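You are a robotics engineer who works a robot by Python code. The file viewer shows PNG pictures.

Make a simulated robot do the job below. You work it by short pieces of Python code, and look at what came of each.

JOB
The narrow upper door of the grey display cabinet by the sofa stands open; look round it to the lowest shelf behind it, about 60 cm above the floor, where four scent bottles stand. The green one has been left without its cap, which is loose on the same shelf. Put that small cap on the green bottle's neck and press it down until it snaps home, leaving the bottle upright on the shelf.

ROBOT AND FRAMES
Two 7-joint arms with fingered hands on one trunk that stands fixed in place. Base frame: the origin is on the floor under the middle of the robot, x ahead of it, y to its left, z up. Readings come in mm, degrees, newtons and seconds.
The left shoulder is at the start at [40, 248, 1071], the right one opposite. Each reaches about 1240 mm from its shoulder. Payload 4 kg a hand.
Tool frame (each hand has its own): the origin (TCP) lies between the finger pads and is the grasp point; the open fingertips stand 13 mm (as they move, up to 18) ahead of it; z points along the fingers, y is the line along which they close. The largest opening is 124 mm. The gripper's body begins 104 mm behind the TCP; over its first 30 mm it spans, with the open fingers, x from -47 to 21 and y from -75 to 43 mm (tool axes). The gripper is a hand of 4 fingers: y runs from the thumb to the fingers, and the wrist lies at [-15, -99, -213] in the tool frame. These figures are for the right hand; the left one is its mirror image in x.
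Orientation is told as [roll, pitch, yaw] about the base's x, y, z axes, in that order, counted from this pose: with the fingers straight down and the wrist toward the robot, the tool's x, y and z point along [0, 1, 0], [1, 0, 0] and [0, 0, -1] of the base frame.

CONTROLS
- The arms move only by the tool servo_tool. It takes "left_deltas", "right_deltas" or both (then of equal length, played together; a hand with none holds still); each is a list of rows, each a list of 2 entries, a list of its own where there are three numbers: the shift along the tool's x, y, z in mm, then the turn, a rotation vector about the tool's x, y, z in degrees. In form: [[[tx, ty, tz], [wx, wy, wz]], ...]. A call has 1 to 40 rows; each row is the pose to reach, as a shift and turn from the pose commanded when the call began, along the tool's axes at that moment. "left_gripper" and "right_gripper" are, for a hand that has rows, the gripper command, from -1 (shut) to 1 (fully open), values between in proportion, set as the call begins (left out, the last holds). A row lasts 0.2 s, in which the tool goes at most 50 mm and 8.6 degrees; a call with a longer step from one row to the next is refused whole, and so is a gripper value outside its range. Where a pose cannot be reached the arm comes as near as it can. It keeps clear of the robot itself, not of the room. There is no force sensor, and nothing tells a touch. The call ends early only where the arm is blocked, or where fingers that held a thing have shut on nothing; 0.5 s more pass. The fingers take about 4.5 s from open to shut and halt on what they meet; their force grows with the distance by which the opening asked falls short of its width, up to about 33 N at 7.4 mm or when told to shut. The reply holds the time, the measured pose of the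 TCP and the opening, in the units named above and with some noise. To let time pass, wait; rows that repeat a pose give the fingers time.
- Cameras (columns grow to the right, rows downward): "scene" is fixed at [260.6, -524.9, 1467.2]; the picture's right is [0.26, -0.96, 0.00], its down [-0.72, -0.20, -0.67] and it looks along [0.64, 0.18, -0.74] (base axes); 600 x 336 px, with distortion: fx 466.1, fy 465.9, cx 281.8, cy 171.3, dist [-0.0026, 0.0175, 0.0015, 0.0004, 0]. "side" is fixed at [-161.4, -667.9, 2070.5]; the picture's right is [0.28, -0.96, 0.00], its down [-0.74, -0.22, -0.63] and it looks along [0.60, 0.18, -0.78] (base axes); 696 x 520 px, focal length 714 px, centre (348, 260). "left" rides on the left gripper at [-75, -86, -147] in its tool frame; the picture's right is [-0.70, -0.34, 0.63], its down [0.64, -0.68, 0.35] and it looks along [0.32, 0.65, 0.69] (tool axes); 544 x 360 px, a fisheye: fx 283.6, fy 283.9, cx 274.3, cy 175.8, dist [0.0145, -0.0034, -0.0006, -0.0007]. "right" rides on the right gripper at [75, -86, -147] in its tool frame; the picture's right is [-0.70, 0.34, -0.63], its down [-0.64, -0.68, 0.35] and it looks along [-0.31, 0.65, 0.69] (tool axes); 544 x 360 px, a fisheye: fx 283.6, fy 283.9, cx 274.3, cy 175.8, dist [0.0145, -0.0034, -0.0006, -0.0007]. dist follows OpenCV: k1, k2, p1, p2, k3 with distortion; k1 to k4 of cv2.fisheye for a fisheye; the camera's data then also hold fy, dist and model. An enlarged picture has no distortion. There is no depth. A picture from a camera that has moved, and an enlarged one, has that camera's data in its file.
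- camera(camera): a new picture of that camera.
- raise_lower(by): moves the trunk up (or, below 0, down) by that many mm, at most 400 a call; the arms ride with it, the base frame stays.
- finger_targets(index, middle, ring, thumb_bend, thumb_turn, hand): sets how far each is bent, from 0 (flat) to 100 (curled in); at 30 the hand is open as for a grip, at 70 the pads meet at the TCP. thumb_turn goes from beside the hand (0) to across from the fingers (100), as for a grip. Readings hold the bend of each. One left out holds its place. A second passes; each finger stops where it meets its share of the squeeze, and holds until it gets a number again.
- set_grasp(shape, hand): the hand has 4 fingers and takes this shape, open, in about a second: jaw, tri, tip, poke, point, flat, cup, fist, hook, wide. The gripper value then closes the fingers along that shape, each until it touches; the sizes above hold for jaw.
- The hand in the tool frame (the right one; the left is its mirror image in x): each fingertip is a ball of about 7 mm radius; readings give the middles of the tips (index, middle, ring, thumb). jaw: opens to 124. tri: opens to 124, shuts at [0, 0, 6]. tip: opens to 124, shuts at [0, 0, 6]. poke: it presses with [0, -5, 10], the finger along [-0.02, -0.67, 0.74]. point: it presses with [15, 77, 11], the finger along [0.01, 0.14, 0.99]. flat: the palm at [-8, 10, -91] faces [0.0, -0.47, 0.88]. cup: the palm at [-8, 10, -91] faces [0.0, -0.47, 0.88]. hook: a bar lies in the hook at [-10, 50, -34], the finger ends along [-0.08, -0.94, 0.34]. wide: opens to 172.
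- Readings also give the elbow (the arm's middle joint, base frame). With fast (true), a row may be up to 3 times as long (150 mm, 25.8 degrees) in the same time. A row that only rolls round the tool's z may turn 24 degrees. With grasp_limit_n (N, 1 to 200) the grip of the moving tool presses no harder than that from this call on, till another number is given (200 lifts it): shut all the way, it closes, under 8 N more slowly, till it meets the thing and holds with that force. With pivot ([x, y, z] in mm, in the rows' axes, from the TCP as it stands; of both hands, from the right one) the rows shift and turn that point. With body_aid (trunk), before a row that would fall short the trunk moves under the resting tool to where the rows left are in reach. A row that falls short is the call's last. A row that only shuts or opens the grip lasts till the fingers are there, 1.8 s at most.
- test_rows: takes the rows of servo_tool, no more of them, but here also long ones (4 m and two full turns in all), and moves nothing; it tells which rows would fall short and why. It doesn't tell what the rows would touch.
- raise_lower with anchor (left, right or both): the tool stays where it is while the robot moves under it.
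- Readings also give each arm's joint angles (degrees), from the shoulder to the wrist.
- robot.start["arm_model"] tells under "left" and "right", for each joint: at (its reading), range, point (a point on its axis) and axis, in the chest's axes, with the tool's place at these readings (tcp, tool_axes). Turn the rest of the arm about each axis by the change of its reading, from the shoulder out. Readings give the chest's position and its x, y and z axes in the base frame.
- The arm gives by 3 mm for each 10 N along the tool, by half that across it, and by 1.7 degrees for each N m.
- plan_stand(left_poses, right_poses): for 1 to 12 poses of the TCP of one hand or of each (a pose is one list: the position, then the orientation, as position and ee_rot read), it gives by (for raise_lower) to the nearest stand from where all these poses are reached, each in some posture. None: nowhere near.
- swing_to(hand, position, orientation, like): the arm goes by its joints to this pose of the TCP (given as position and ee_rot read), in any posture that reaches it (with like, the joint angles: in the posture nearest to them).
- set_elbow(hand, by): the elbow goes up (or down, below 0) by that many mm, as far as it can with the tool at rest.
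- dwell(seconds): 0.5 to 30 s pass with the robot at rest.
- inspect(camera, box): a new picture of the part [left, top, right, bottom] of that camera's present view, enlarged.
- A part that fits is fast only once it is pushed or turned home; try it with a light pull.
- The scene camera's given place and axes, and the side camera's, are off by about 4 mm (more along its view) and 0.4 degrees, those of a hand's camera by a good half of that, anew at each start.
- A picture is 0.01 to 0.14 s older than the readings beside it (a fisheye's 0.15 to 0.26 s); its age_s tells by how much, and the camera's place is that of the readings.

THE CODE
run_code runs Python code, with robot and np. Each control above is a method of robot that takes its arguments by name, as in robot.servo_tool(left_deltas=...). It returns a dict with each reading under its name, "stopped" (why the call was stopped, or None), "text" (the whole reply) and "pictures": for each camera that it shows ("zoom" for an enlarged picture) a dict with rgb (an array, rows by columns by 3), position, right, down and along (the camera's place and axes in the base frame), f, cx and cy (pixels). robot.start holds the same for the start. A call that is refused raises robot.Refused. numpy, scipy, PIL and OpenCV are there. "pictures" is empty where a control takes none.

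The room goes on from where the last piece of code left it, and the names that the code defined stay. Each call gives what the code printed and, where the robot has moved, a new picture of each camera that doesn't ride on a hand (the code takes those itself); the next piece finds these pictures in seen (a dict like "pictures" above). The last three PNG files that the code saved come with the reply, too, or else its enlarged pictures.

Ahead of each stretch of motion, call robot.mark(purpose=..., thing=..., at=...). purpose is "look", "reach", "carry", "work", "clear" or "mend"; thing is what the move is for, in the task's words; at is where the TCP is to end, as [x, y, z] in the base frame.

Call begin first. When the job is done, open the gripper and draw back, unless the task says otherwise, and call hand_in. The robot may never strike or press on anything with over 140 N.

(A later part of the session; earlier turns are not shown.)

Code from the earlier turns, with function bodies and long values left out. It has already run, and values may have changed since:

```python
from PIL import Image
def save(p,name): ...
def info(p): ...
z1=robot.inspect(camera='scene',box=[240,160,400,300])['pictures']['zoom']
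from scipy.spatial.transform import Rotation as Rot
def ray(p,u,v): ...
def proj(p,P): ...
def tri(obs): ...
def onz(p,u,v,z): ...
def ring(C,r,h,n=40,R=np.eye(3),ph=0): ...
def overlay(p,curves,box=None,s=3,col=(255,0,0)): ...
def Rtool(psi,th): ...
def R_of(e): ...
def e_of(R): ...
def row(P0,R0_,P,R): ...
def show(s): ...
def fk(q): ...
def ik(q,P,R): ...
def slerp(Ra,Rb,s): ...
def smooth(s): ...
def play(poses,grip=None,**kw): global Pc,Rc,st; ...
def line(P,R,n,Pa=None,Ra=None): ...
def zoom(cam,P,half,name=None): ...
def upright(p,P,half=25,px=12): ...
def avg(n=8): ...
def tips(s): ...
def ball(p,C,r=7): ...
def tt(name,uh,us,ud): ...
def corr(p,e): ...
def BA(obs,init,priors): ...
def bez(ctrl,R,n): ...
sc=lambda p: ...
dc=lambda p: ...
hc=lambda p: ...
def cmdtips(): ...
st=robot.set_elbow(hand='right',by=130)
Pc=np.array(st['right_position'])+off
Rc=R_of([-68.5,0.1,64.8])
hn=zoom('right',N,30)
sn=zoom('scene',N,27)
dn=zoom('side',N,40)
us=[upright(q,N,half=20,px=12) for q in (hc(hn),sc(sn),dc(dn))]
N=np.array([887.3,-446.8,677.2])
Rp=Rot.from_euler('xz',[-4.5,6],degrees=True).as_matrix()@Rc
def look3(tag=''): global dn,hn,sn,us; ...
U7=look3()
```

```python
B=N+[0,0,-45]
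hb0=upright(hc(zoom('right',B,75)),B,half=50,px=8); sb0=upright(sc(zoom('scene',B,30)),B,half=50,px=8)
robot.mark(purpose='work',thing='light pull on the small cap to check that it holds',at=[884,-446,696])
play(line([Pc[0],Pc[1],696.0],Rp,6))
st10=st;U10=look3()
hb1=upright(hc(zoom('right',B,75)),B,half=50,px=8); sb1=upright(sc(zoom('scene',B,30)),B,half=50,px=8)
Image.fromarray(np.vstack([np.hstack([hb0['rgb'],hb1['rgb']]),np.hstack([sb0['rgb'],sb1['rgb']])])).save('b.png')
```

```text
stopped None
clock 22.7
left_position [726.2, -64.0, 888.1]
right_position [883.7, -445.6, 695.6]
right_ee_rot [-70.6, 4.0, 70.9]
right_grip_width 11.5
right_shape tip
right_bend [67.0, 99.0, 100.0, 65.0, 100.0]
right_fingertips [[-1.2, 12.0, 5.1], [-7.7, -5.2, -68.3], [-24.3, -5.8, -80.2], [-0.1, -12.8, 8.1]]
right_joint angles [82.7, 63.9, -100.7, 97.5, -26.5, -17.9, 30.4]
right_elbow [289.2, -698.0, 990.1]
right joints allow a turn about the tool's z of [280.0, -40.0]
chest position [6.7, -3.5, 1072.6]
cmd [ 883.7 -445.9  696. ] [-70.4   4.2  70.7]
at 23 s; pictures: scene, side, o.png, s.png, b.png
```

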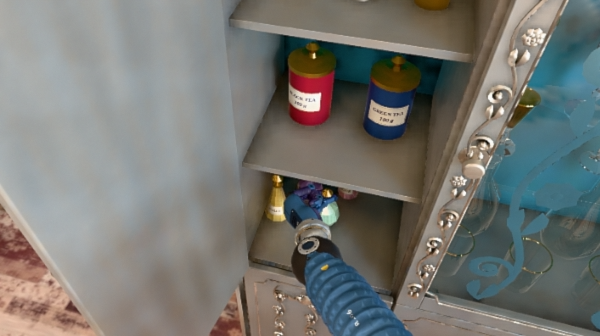

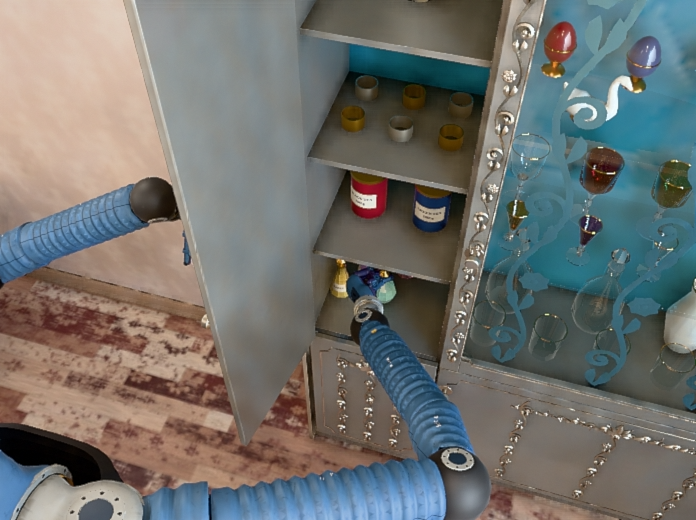

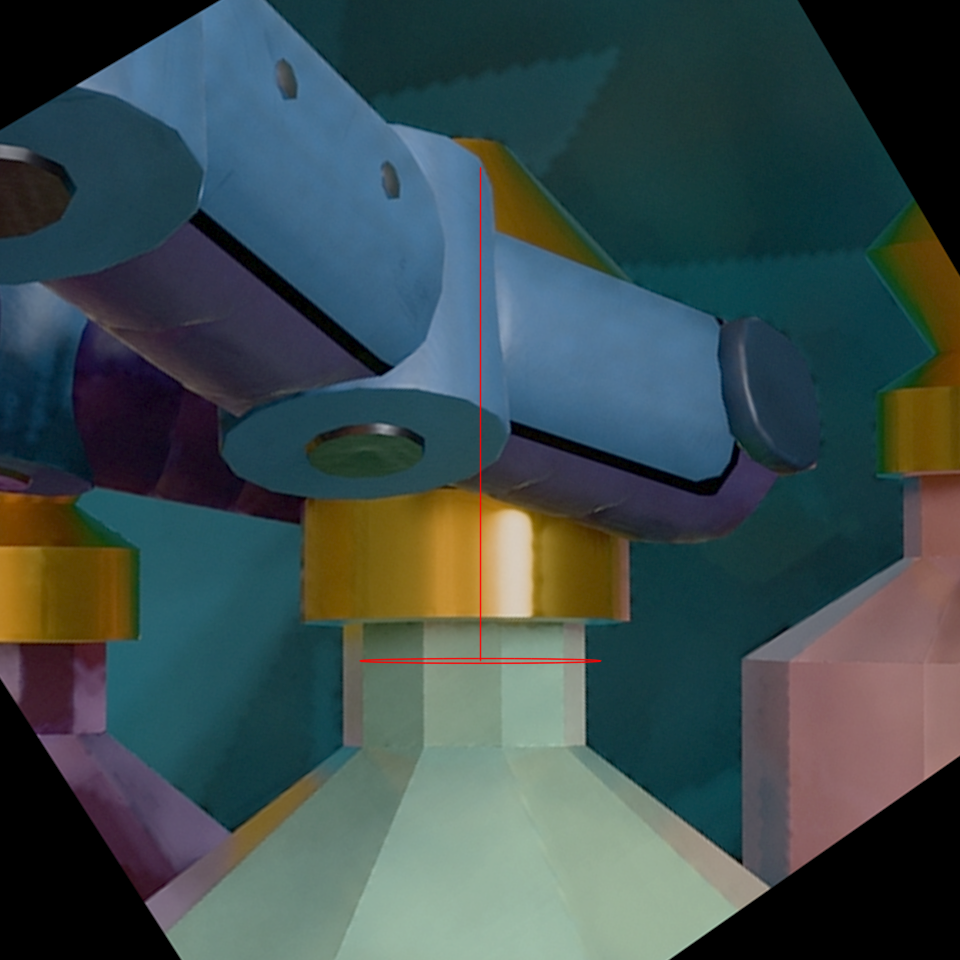

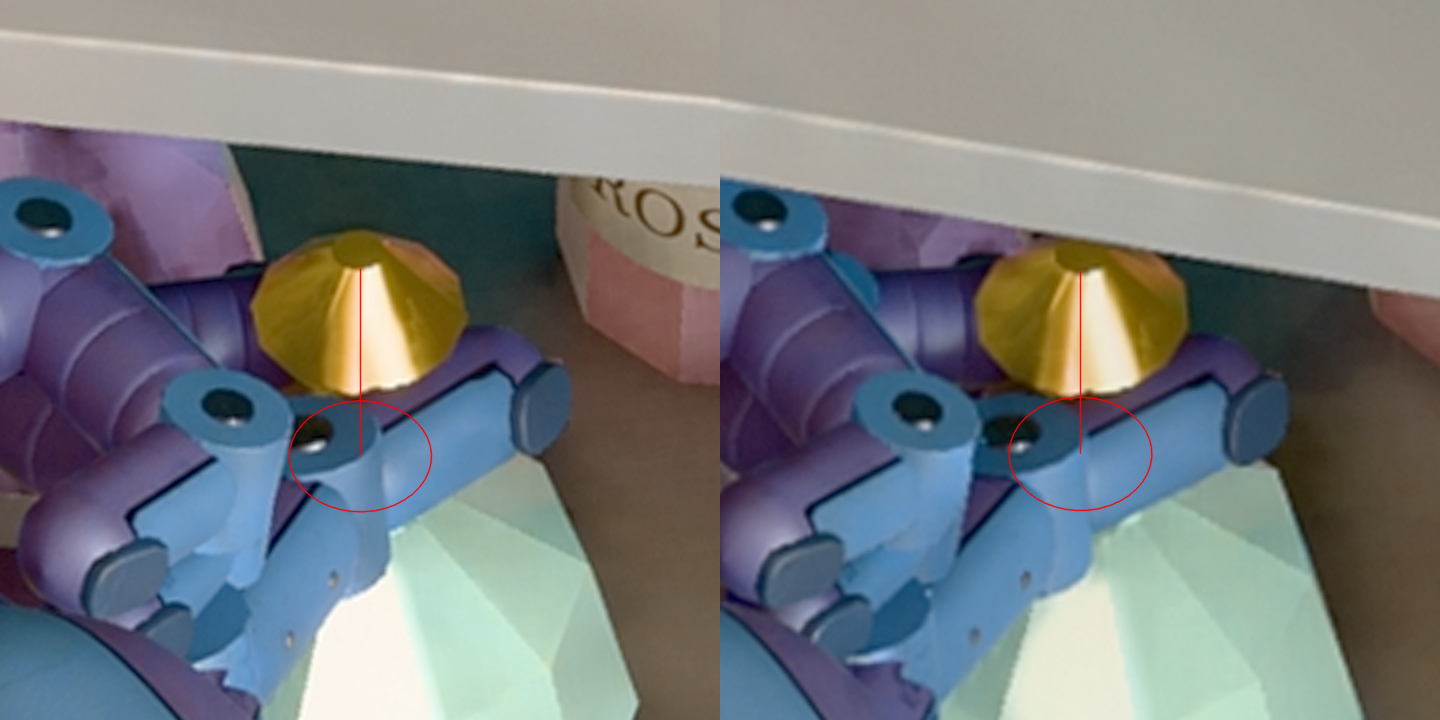

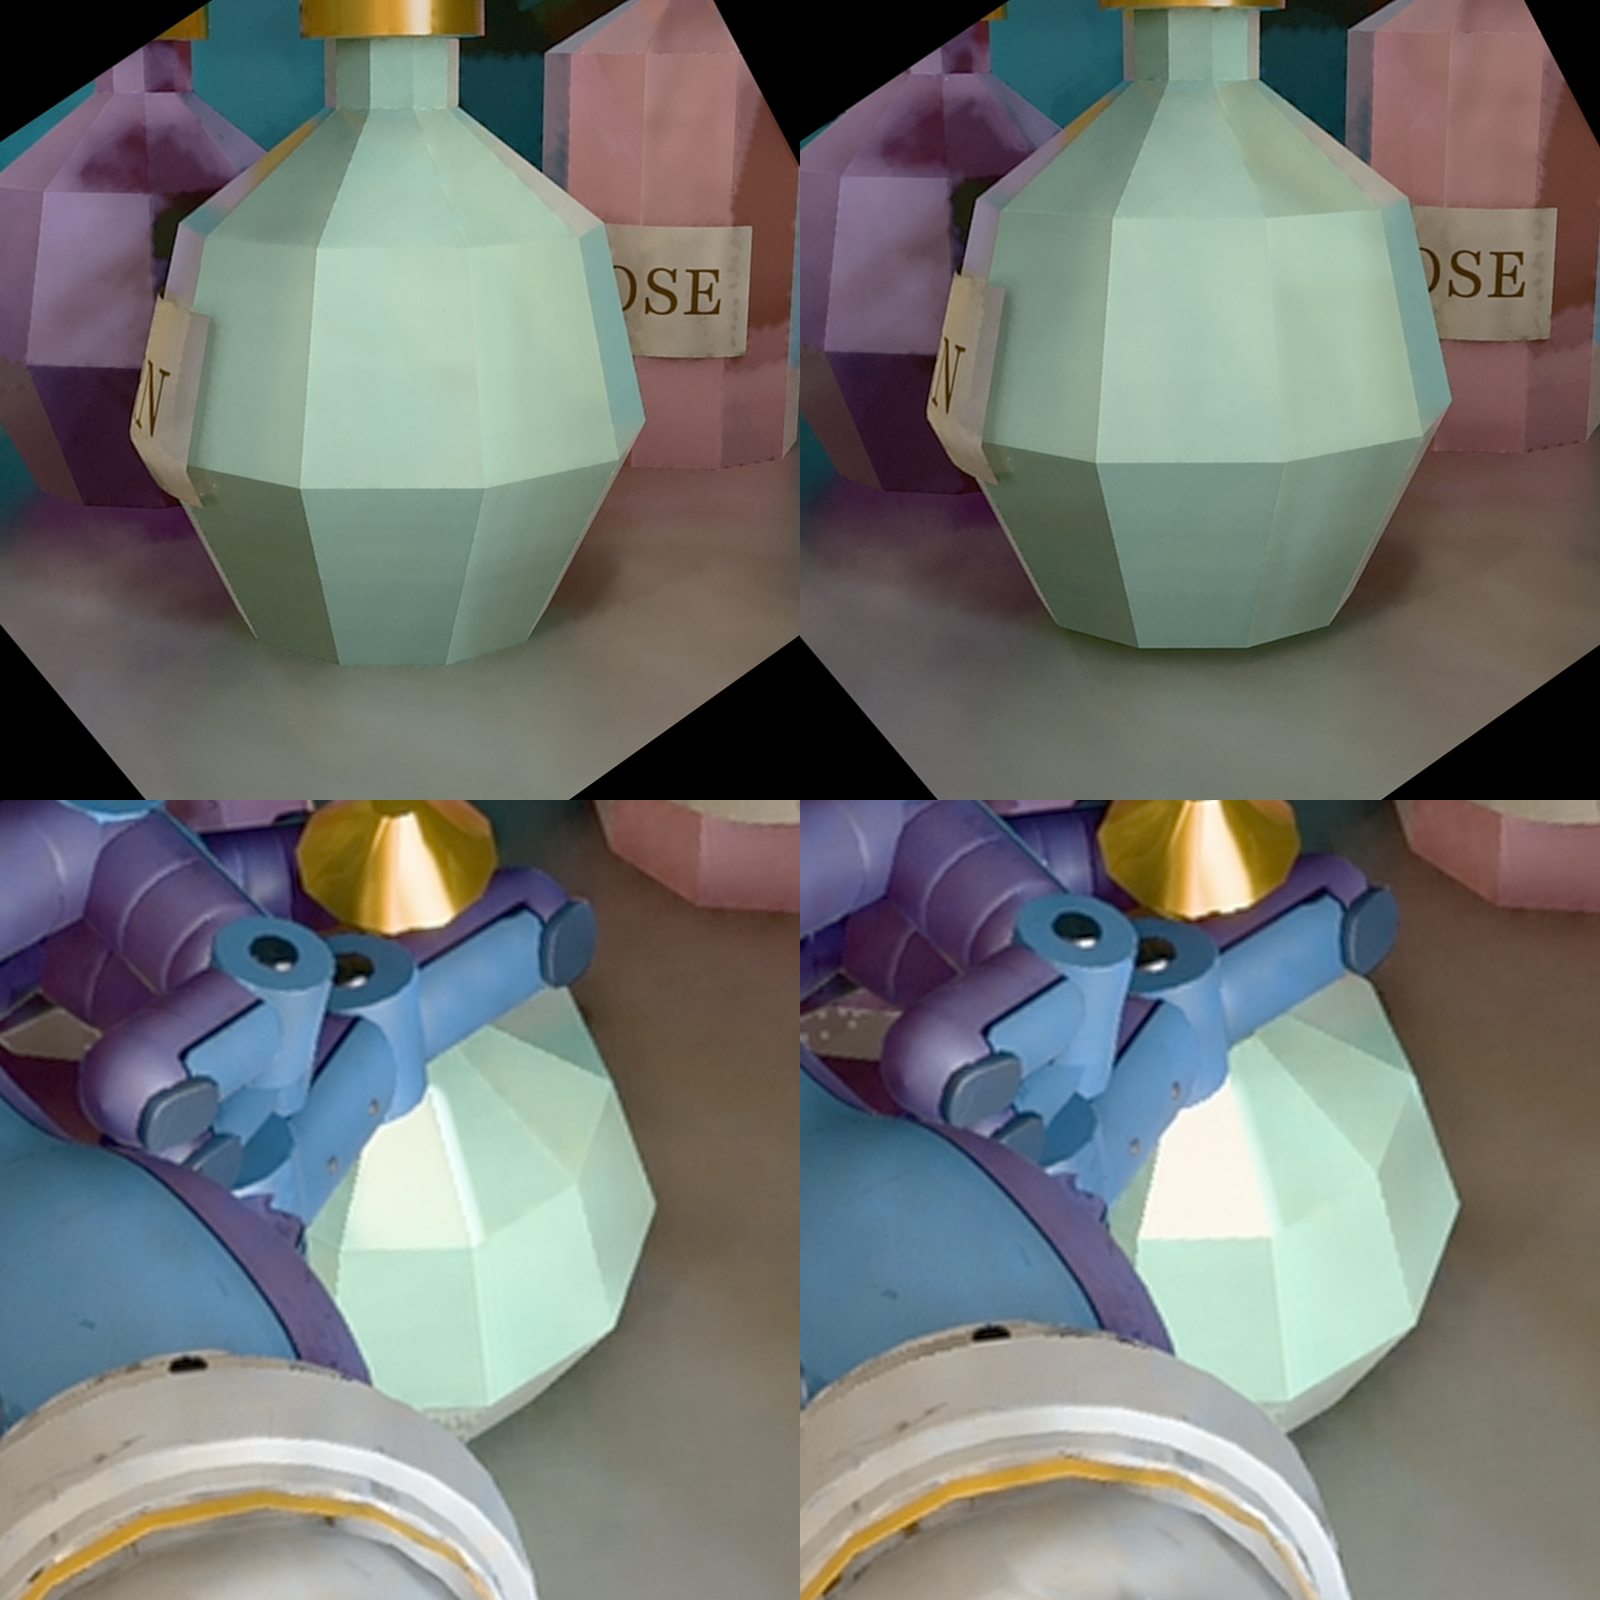

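```python
robot.mark(purpose='carry',thing='capped green bottle, back down on the shelf',at=[884,-446,692])
play(line([883.0,-446.2,691.8],Rp,4))
robot.mark(purpose='clear',thing='capped green bottle',at=[670,-475,735])
play([(Pc,Rc)],grip=-0.18)
U11=look3()
```

```text
stopped None
clock 23.6
left_position [726.2, -63.9, 888.0]
right_position [882.3, -446.4, 692.9]
right_ee_rot [-70.8, 4.0, 71.0]
right_grip_width 11.5
right_shape tip
right_bend [67.0, 99.0, 100.0, 65.0, 100.0]
right_fingertips [[-1.2, 12.0, 5.1], [-7.7, -5.2, -68.3], [-24.3, -5.8, -80.2], [-0.1, -12.8, 8.1]]
right_joint angles [82.1, 63.9, -100.2, 97.5, -27.0, -17.9, 30.7]
right_elbow [289.3, -698.5, 990.7]
right joints allow a turn about the tool's z of [280.0, -40.0]
chest position [6.5, -3.5, 1072.7]
cmd [ 883.  -446.2  691.8] [-70.4   4.2  70.7]
stopped None
clock 25.4
left_position [726.3, -64.0, 887.7]
right_position [883.3, -445.6, 692.1]
right_ee_rot [-70.6, 4.0, 70.9]
right_grip_width 52.6
right_shape tip
right_bend [53.0, 94.0, 95.0, 53.0, 100.0]
right_fingertips [[0.1, 33.1, 5.3], [-9.1, -5.9, -59.3], [-23.7, -11.0, -67.6], [0.7, -34.2, 7.2]]
right_joint angles [82.0, 63.8, -100.2, 97.3, -27.1, -17.9, 30.8]
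right_elbow [293.4, -700.1, 986.8]
right joints allow a turn about the tool's z of [280.0, -40.0]
chest position [6.6, -3.5, 1072.6]
cmd [ 883.  -446.2  691.8] [-70.4   4.2  70.7]
at 25 s; pictures: scene, side, o.png, s.png
```

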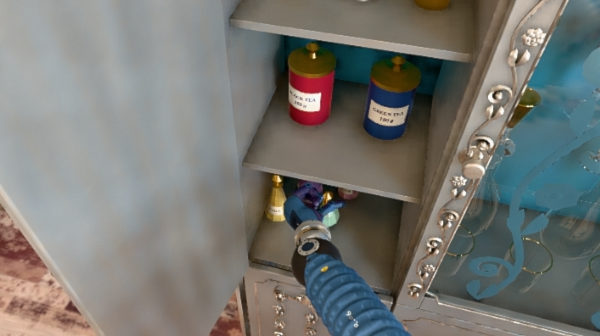

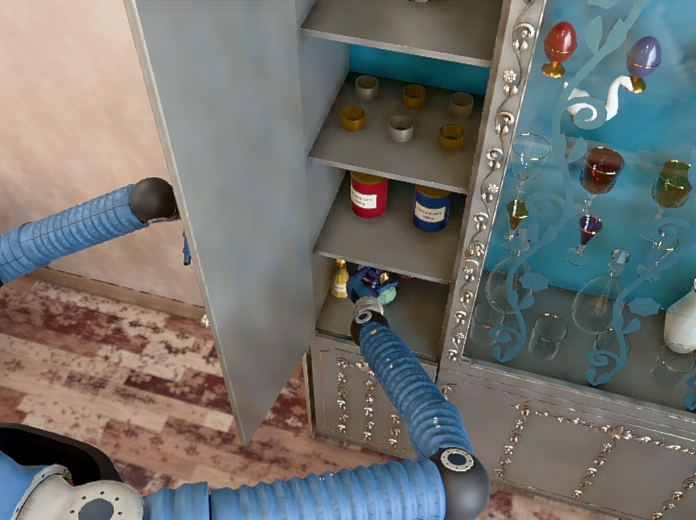

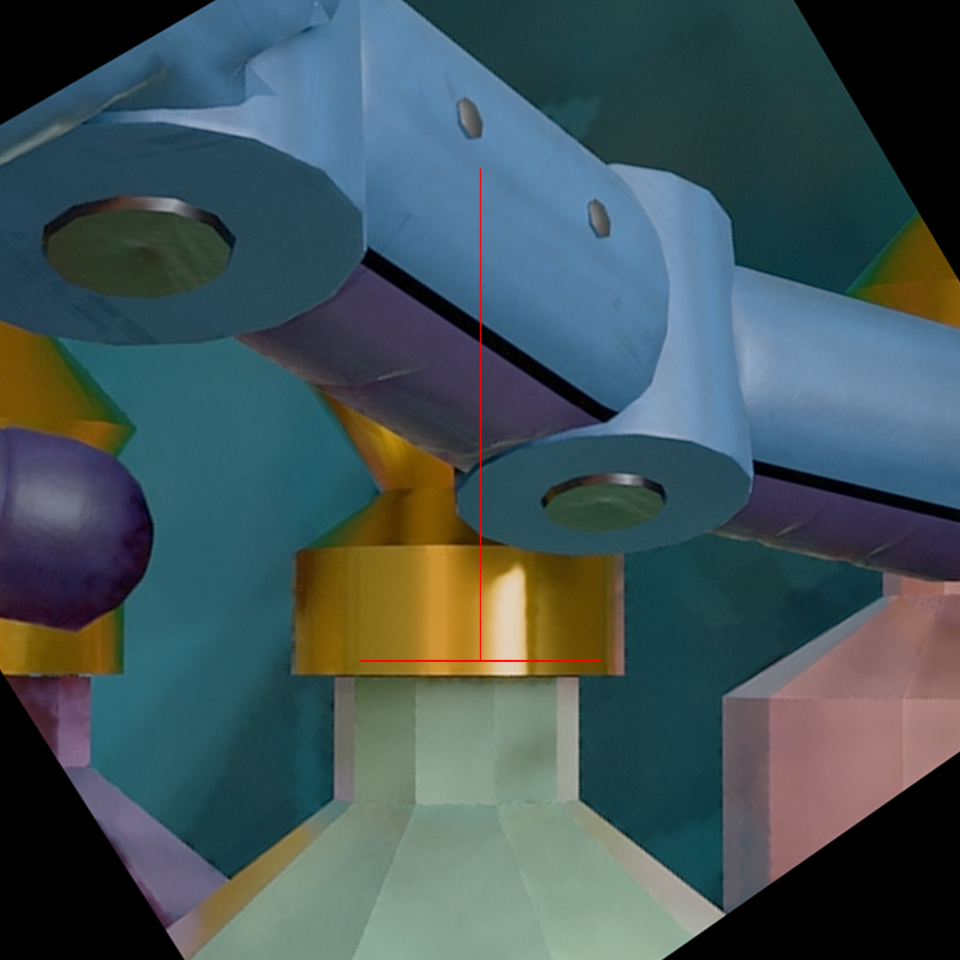

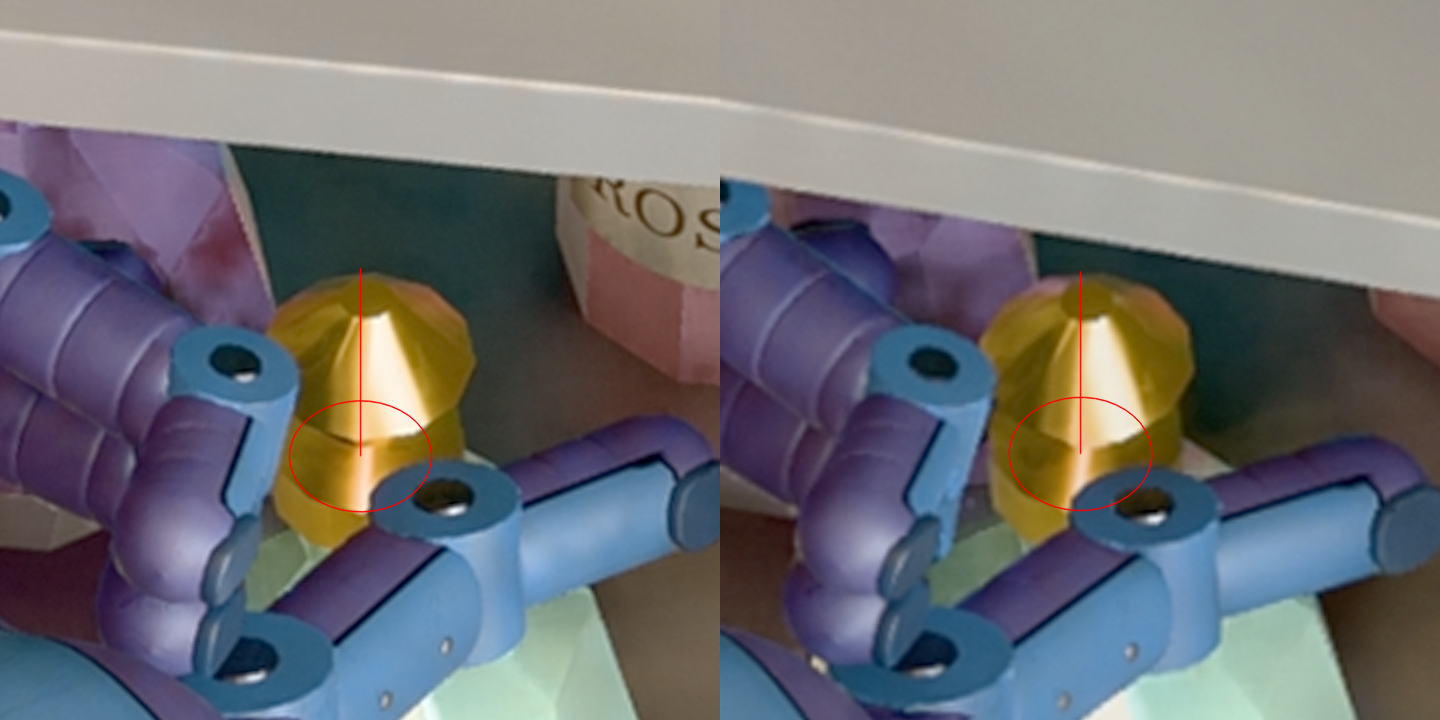

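```python
robot.mark(purpose='clear',thing='capped green bottle',at=[670,-465,735])
play(bez([[800,-436,712],[670,-465,735]],Rp,12),grip=1)
Q=np.array([885,-447,665.])
hf=upright(hc(zoom('right',Q,55)),Q,half=65,px=7); Image.fromarray(hf['rgb']).save('o.png')
z1b=robot.inspect(camera='scene',box=[240,160,400,300])['pictures']['zoom']
Image.fromarray(np.hstack([z1['rgb'],z1b['rgb']])).save('s.png')
```

```text
stopped None
clock 28.2
left_position [726.4, -64.1, 887.5]
right_position [668.8, -464.8, 736.3]
right_ee_rot [-70.6, 4.0, 70.9]
right_grip_width 124.0
right_shape tip
right_bend [30.0, 93.0, 95.0, 30.0, 98.0]
right_fingertips [[0.1, 68.5, 5.0], [-9.7, -7.8, -56.5], [-23.7, -11.0, -67.6], [0.6, -68.9, 0.9]]
right_joint angles [78.4, 85.1, -100.6, 124.8, -28.9, -24.6, 26.5]
right_elbow [110.8, -761.4, 1034.4]
right joints allow a turn about the tool's z of [270.0, 0.0]
chest position [5.2, -2.9, 1073.3]
cmd [ 670. -465.  735.] [-70.4   4.2  70.7]
at 28 s; pictures: scene, side, o.png, s.png
```

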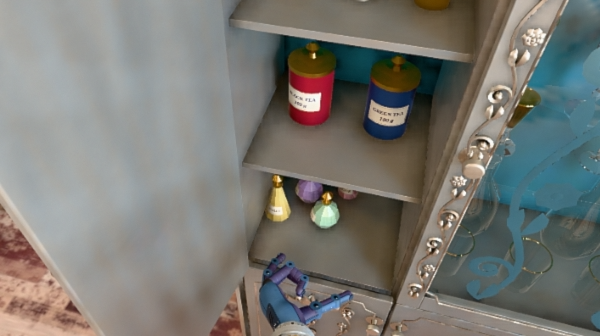

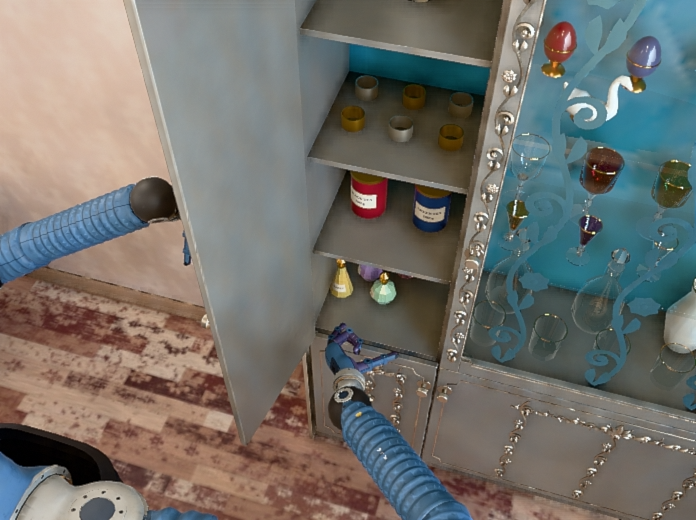

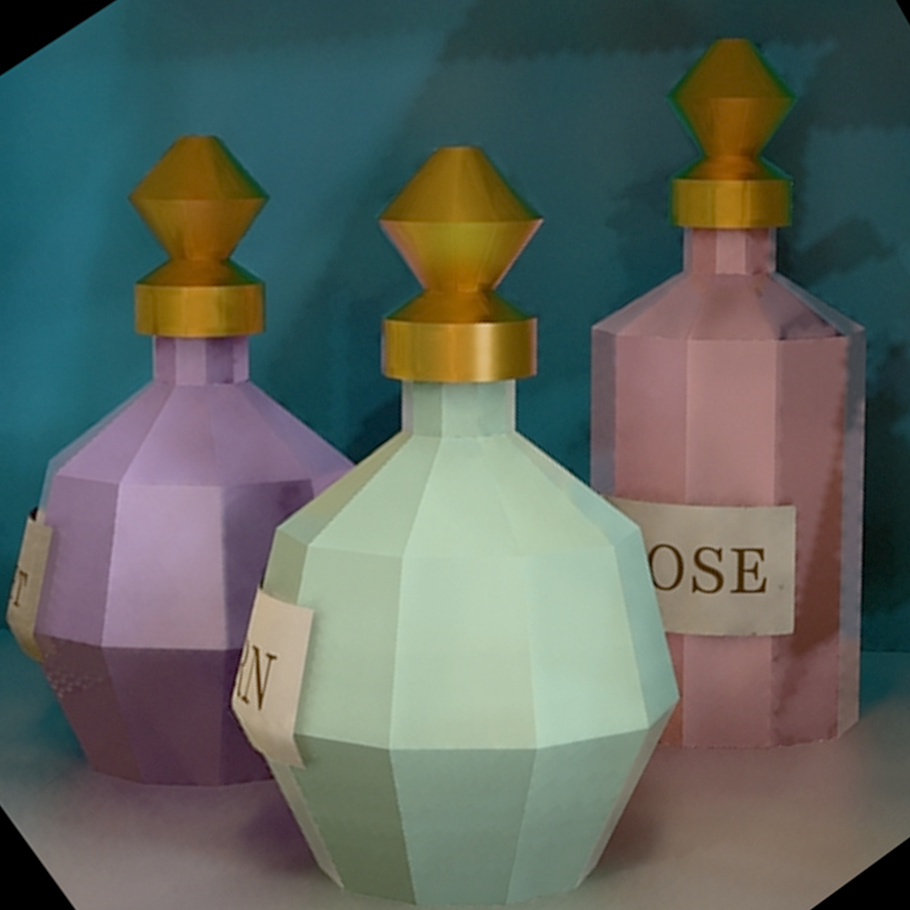

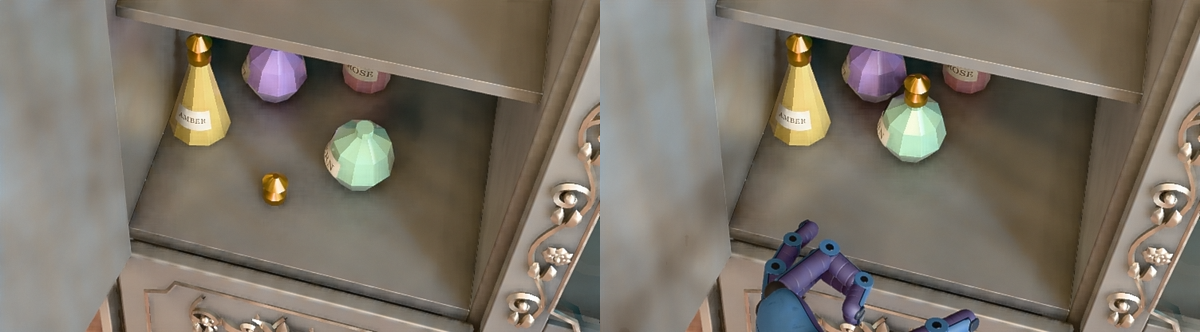

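Request:
hand_in()

```text
Handed in.
```

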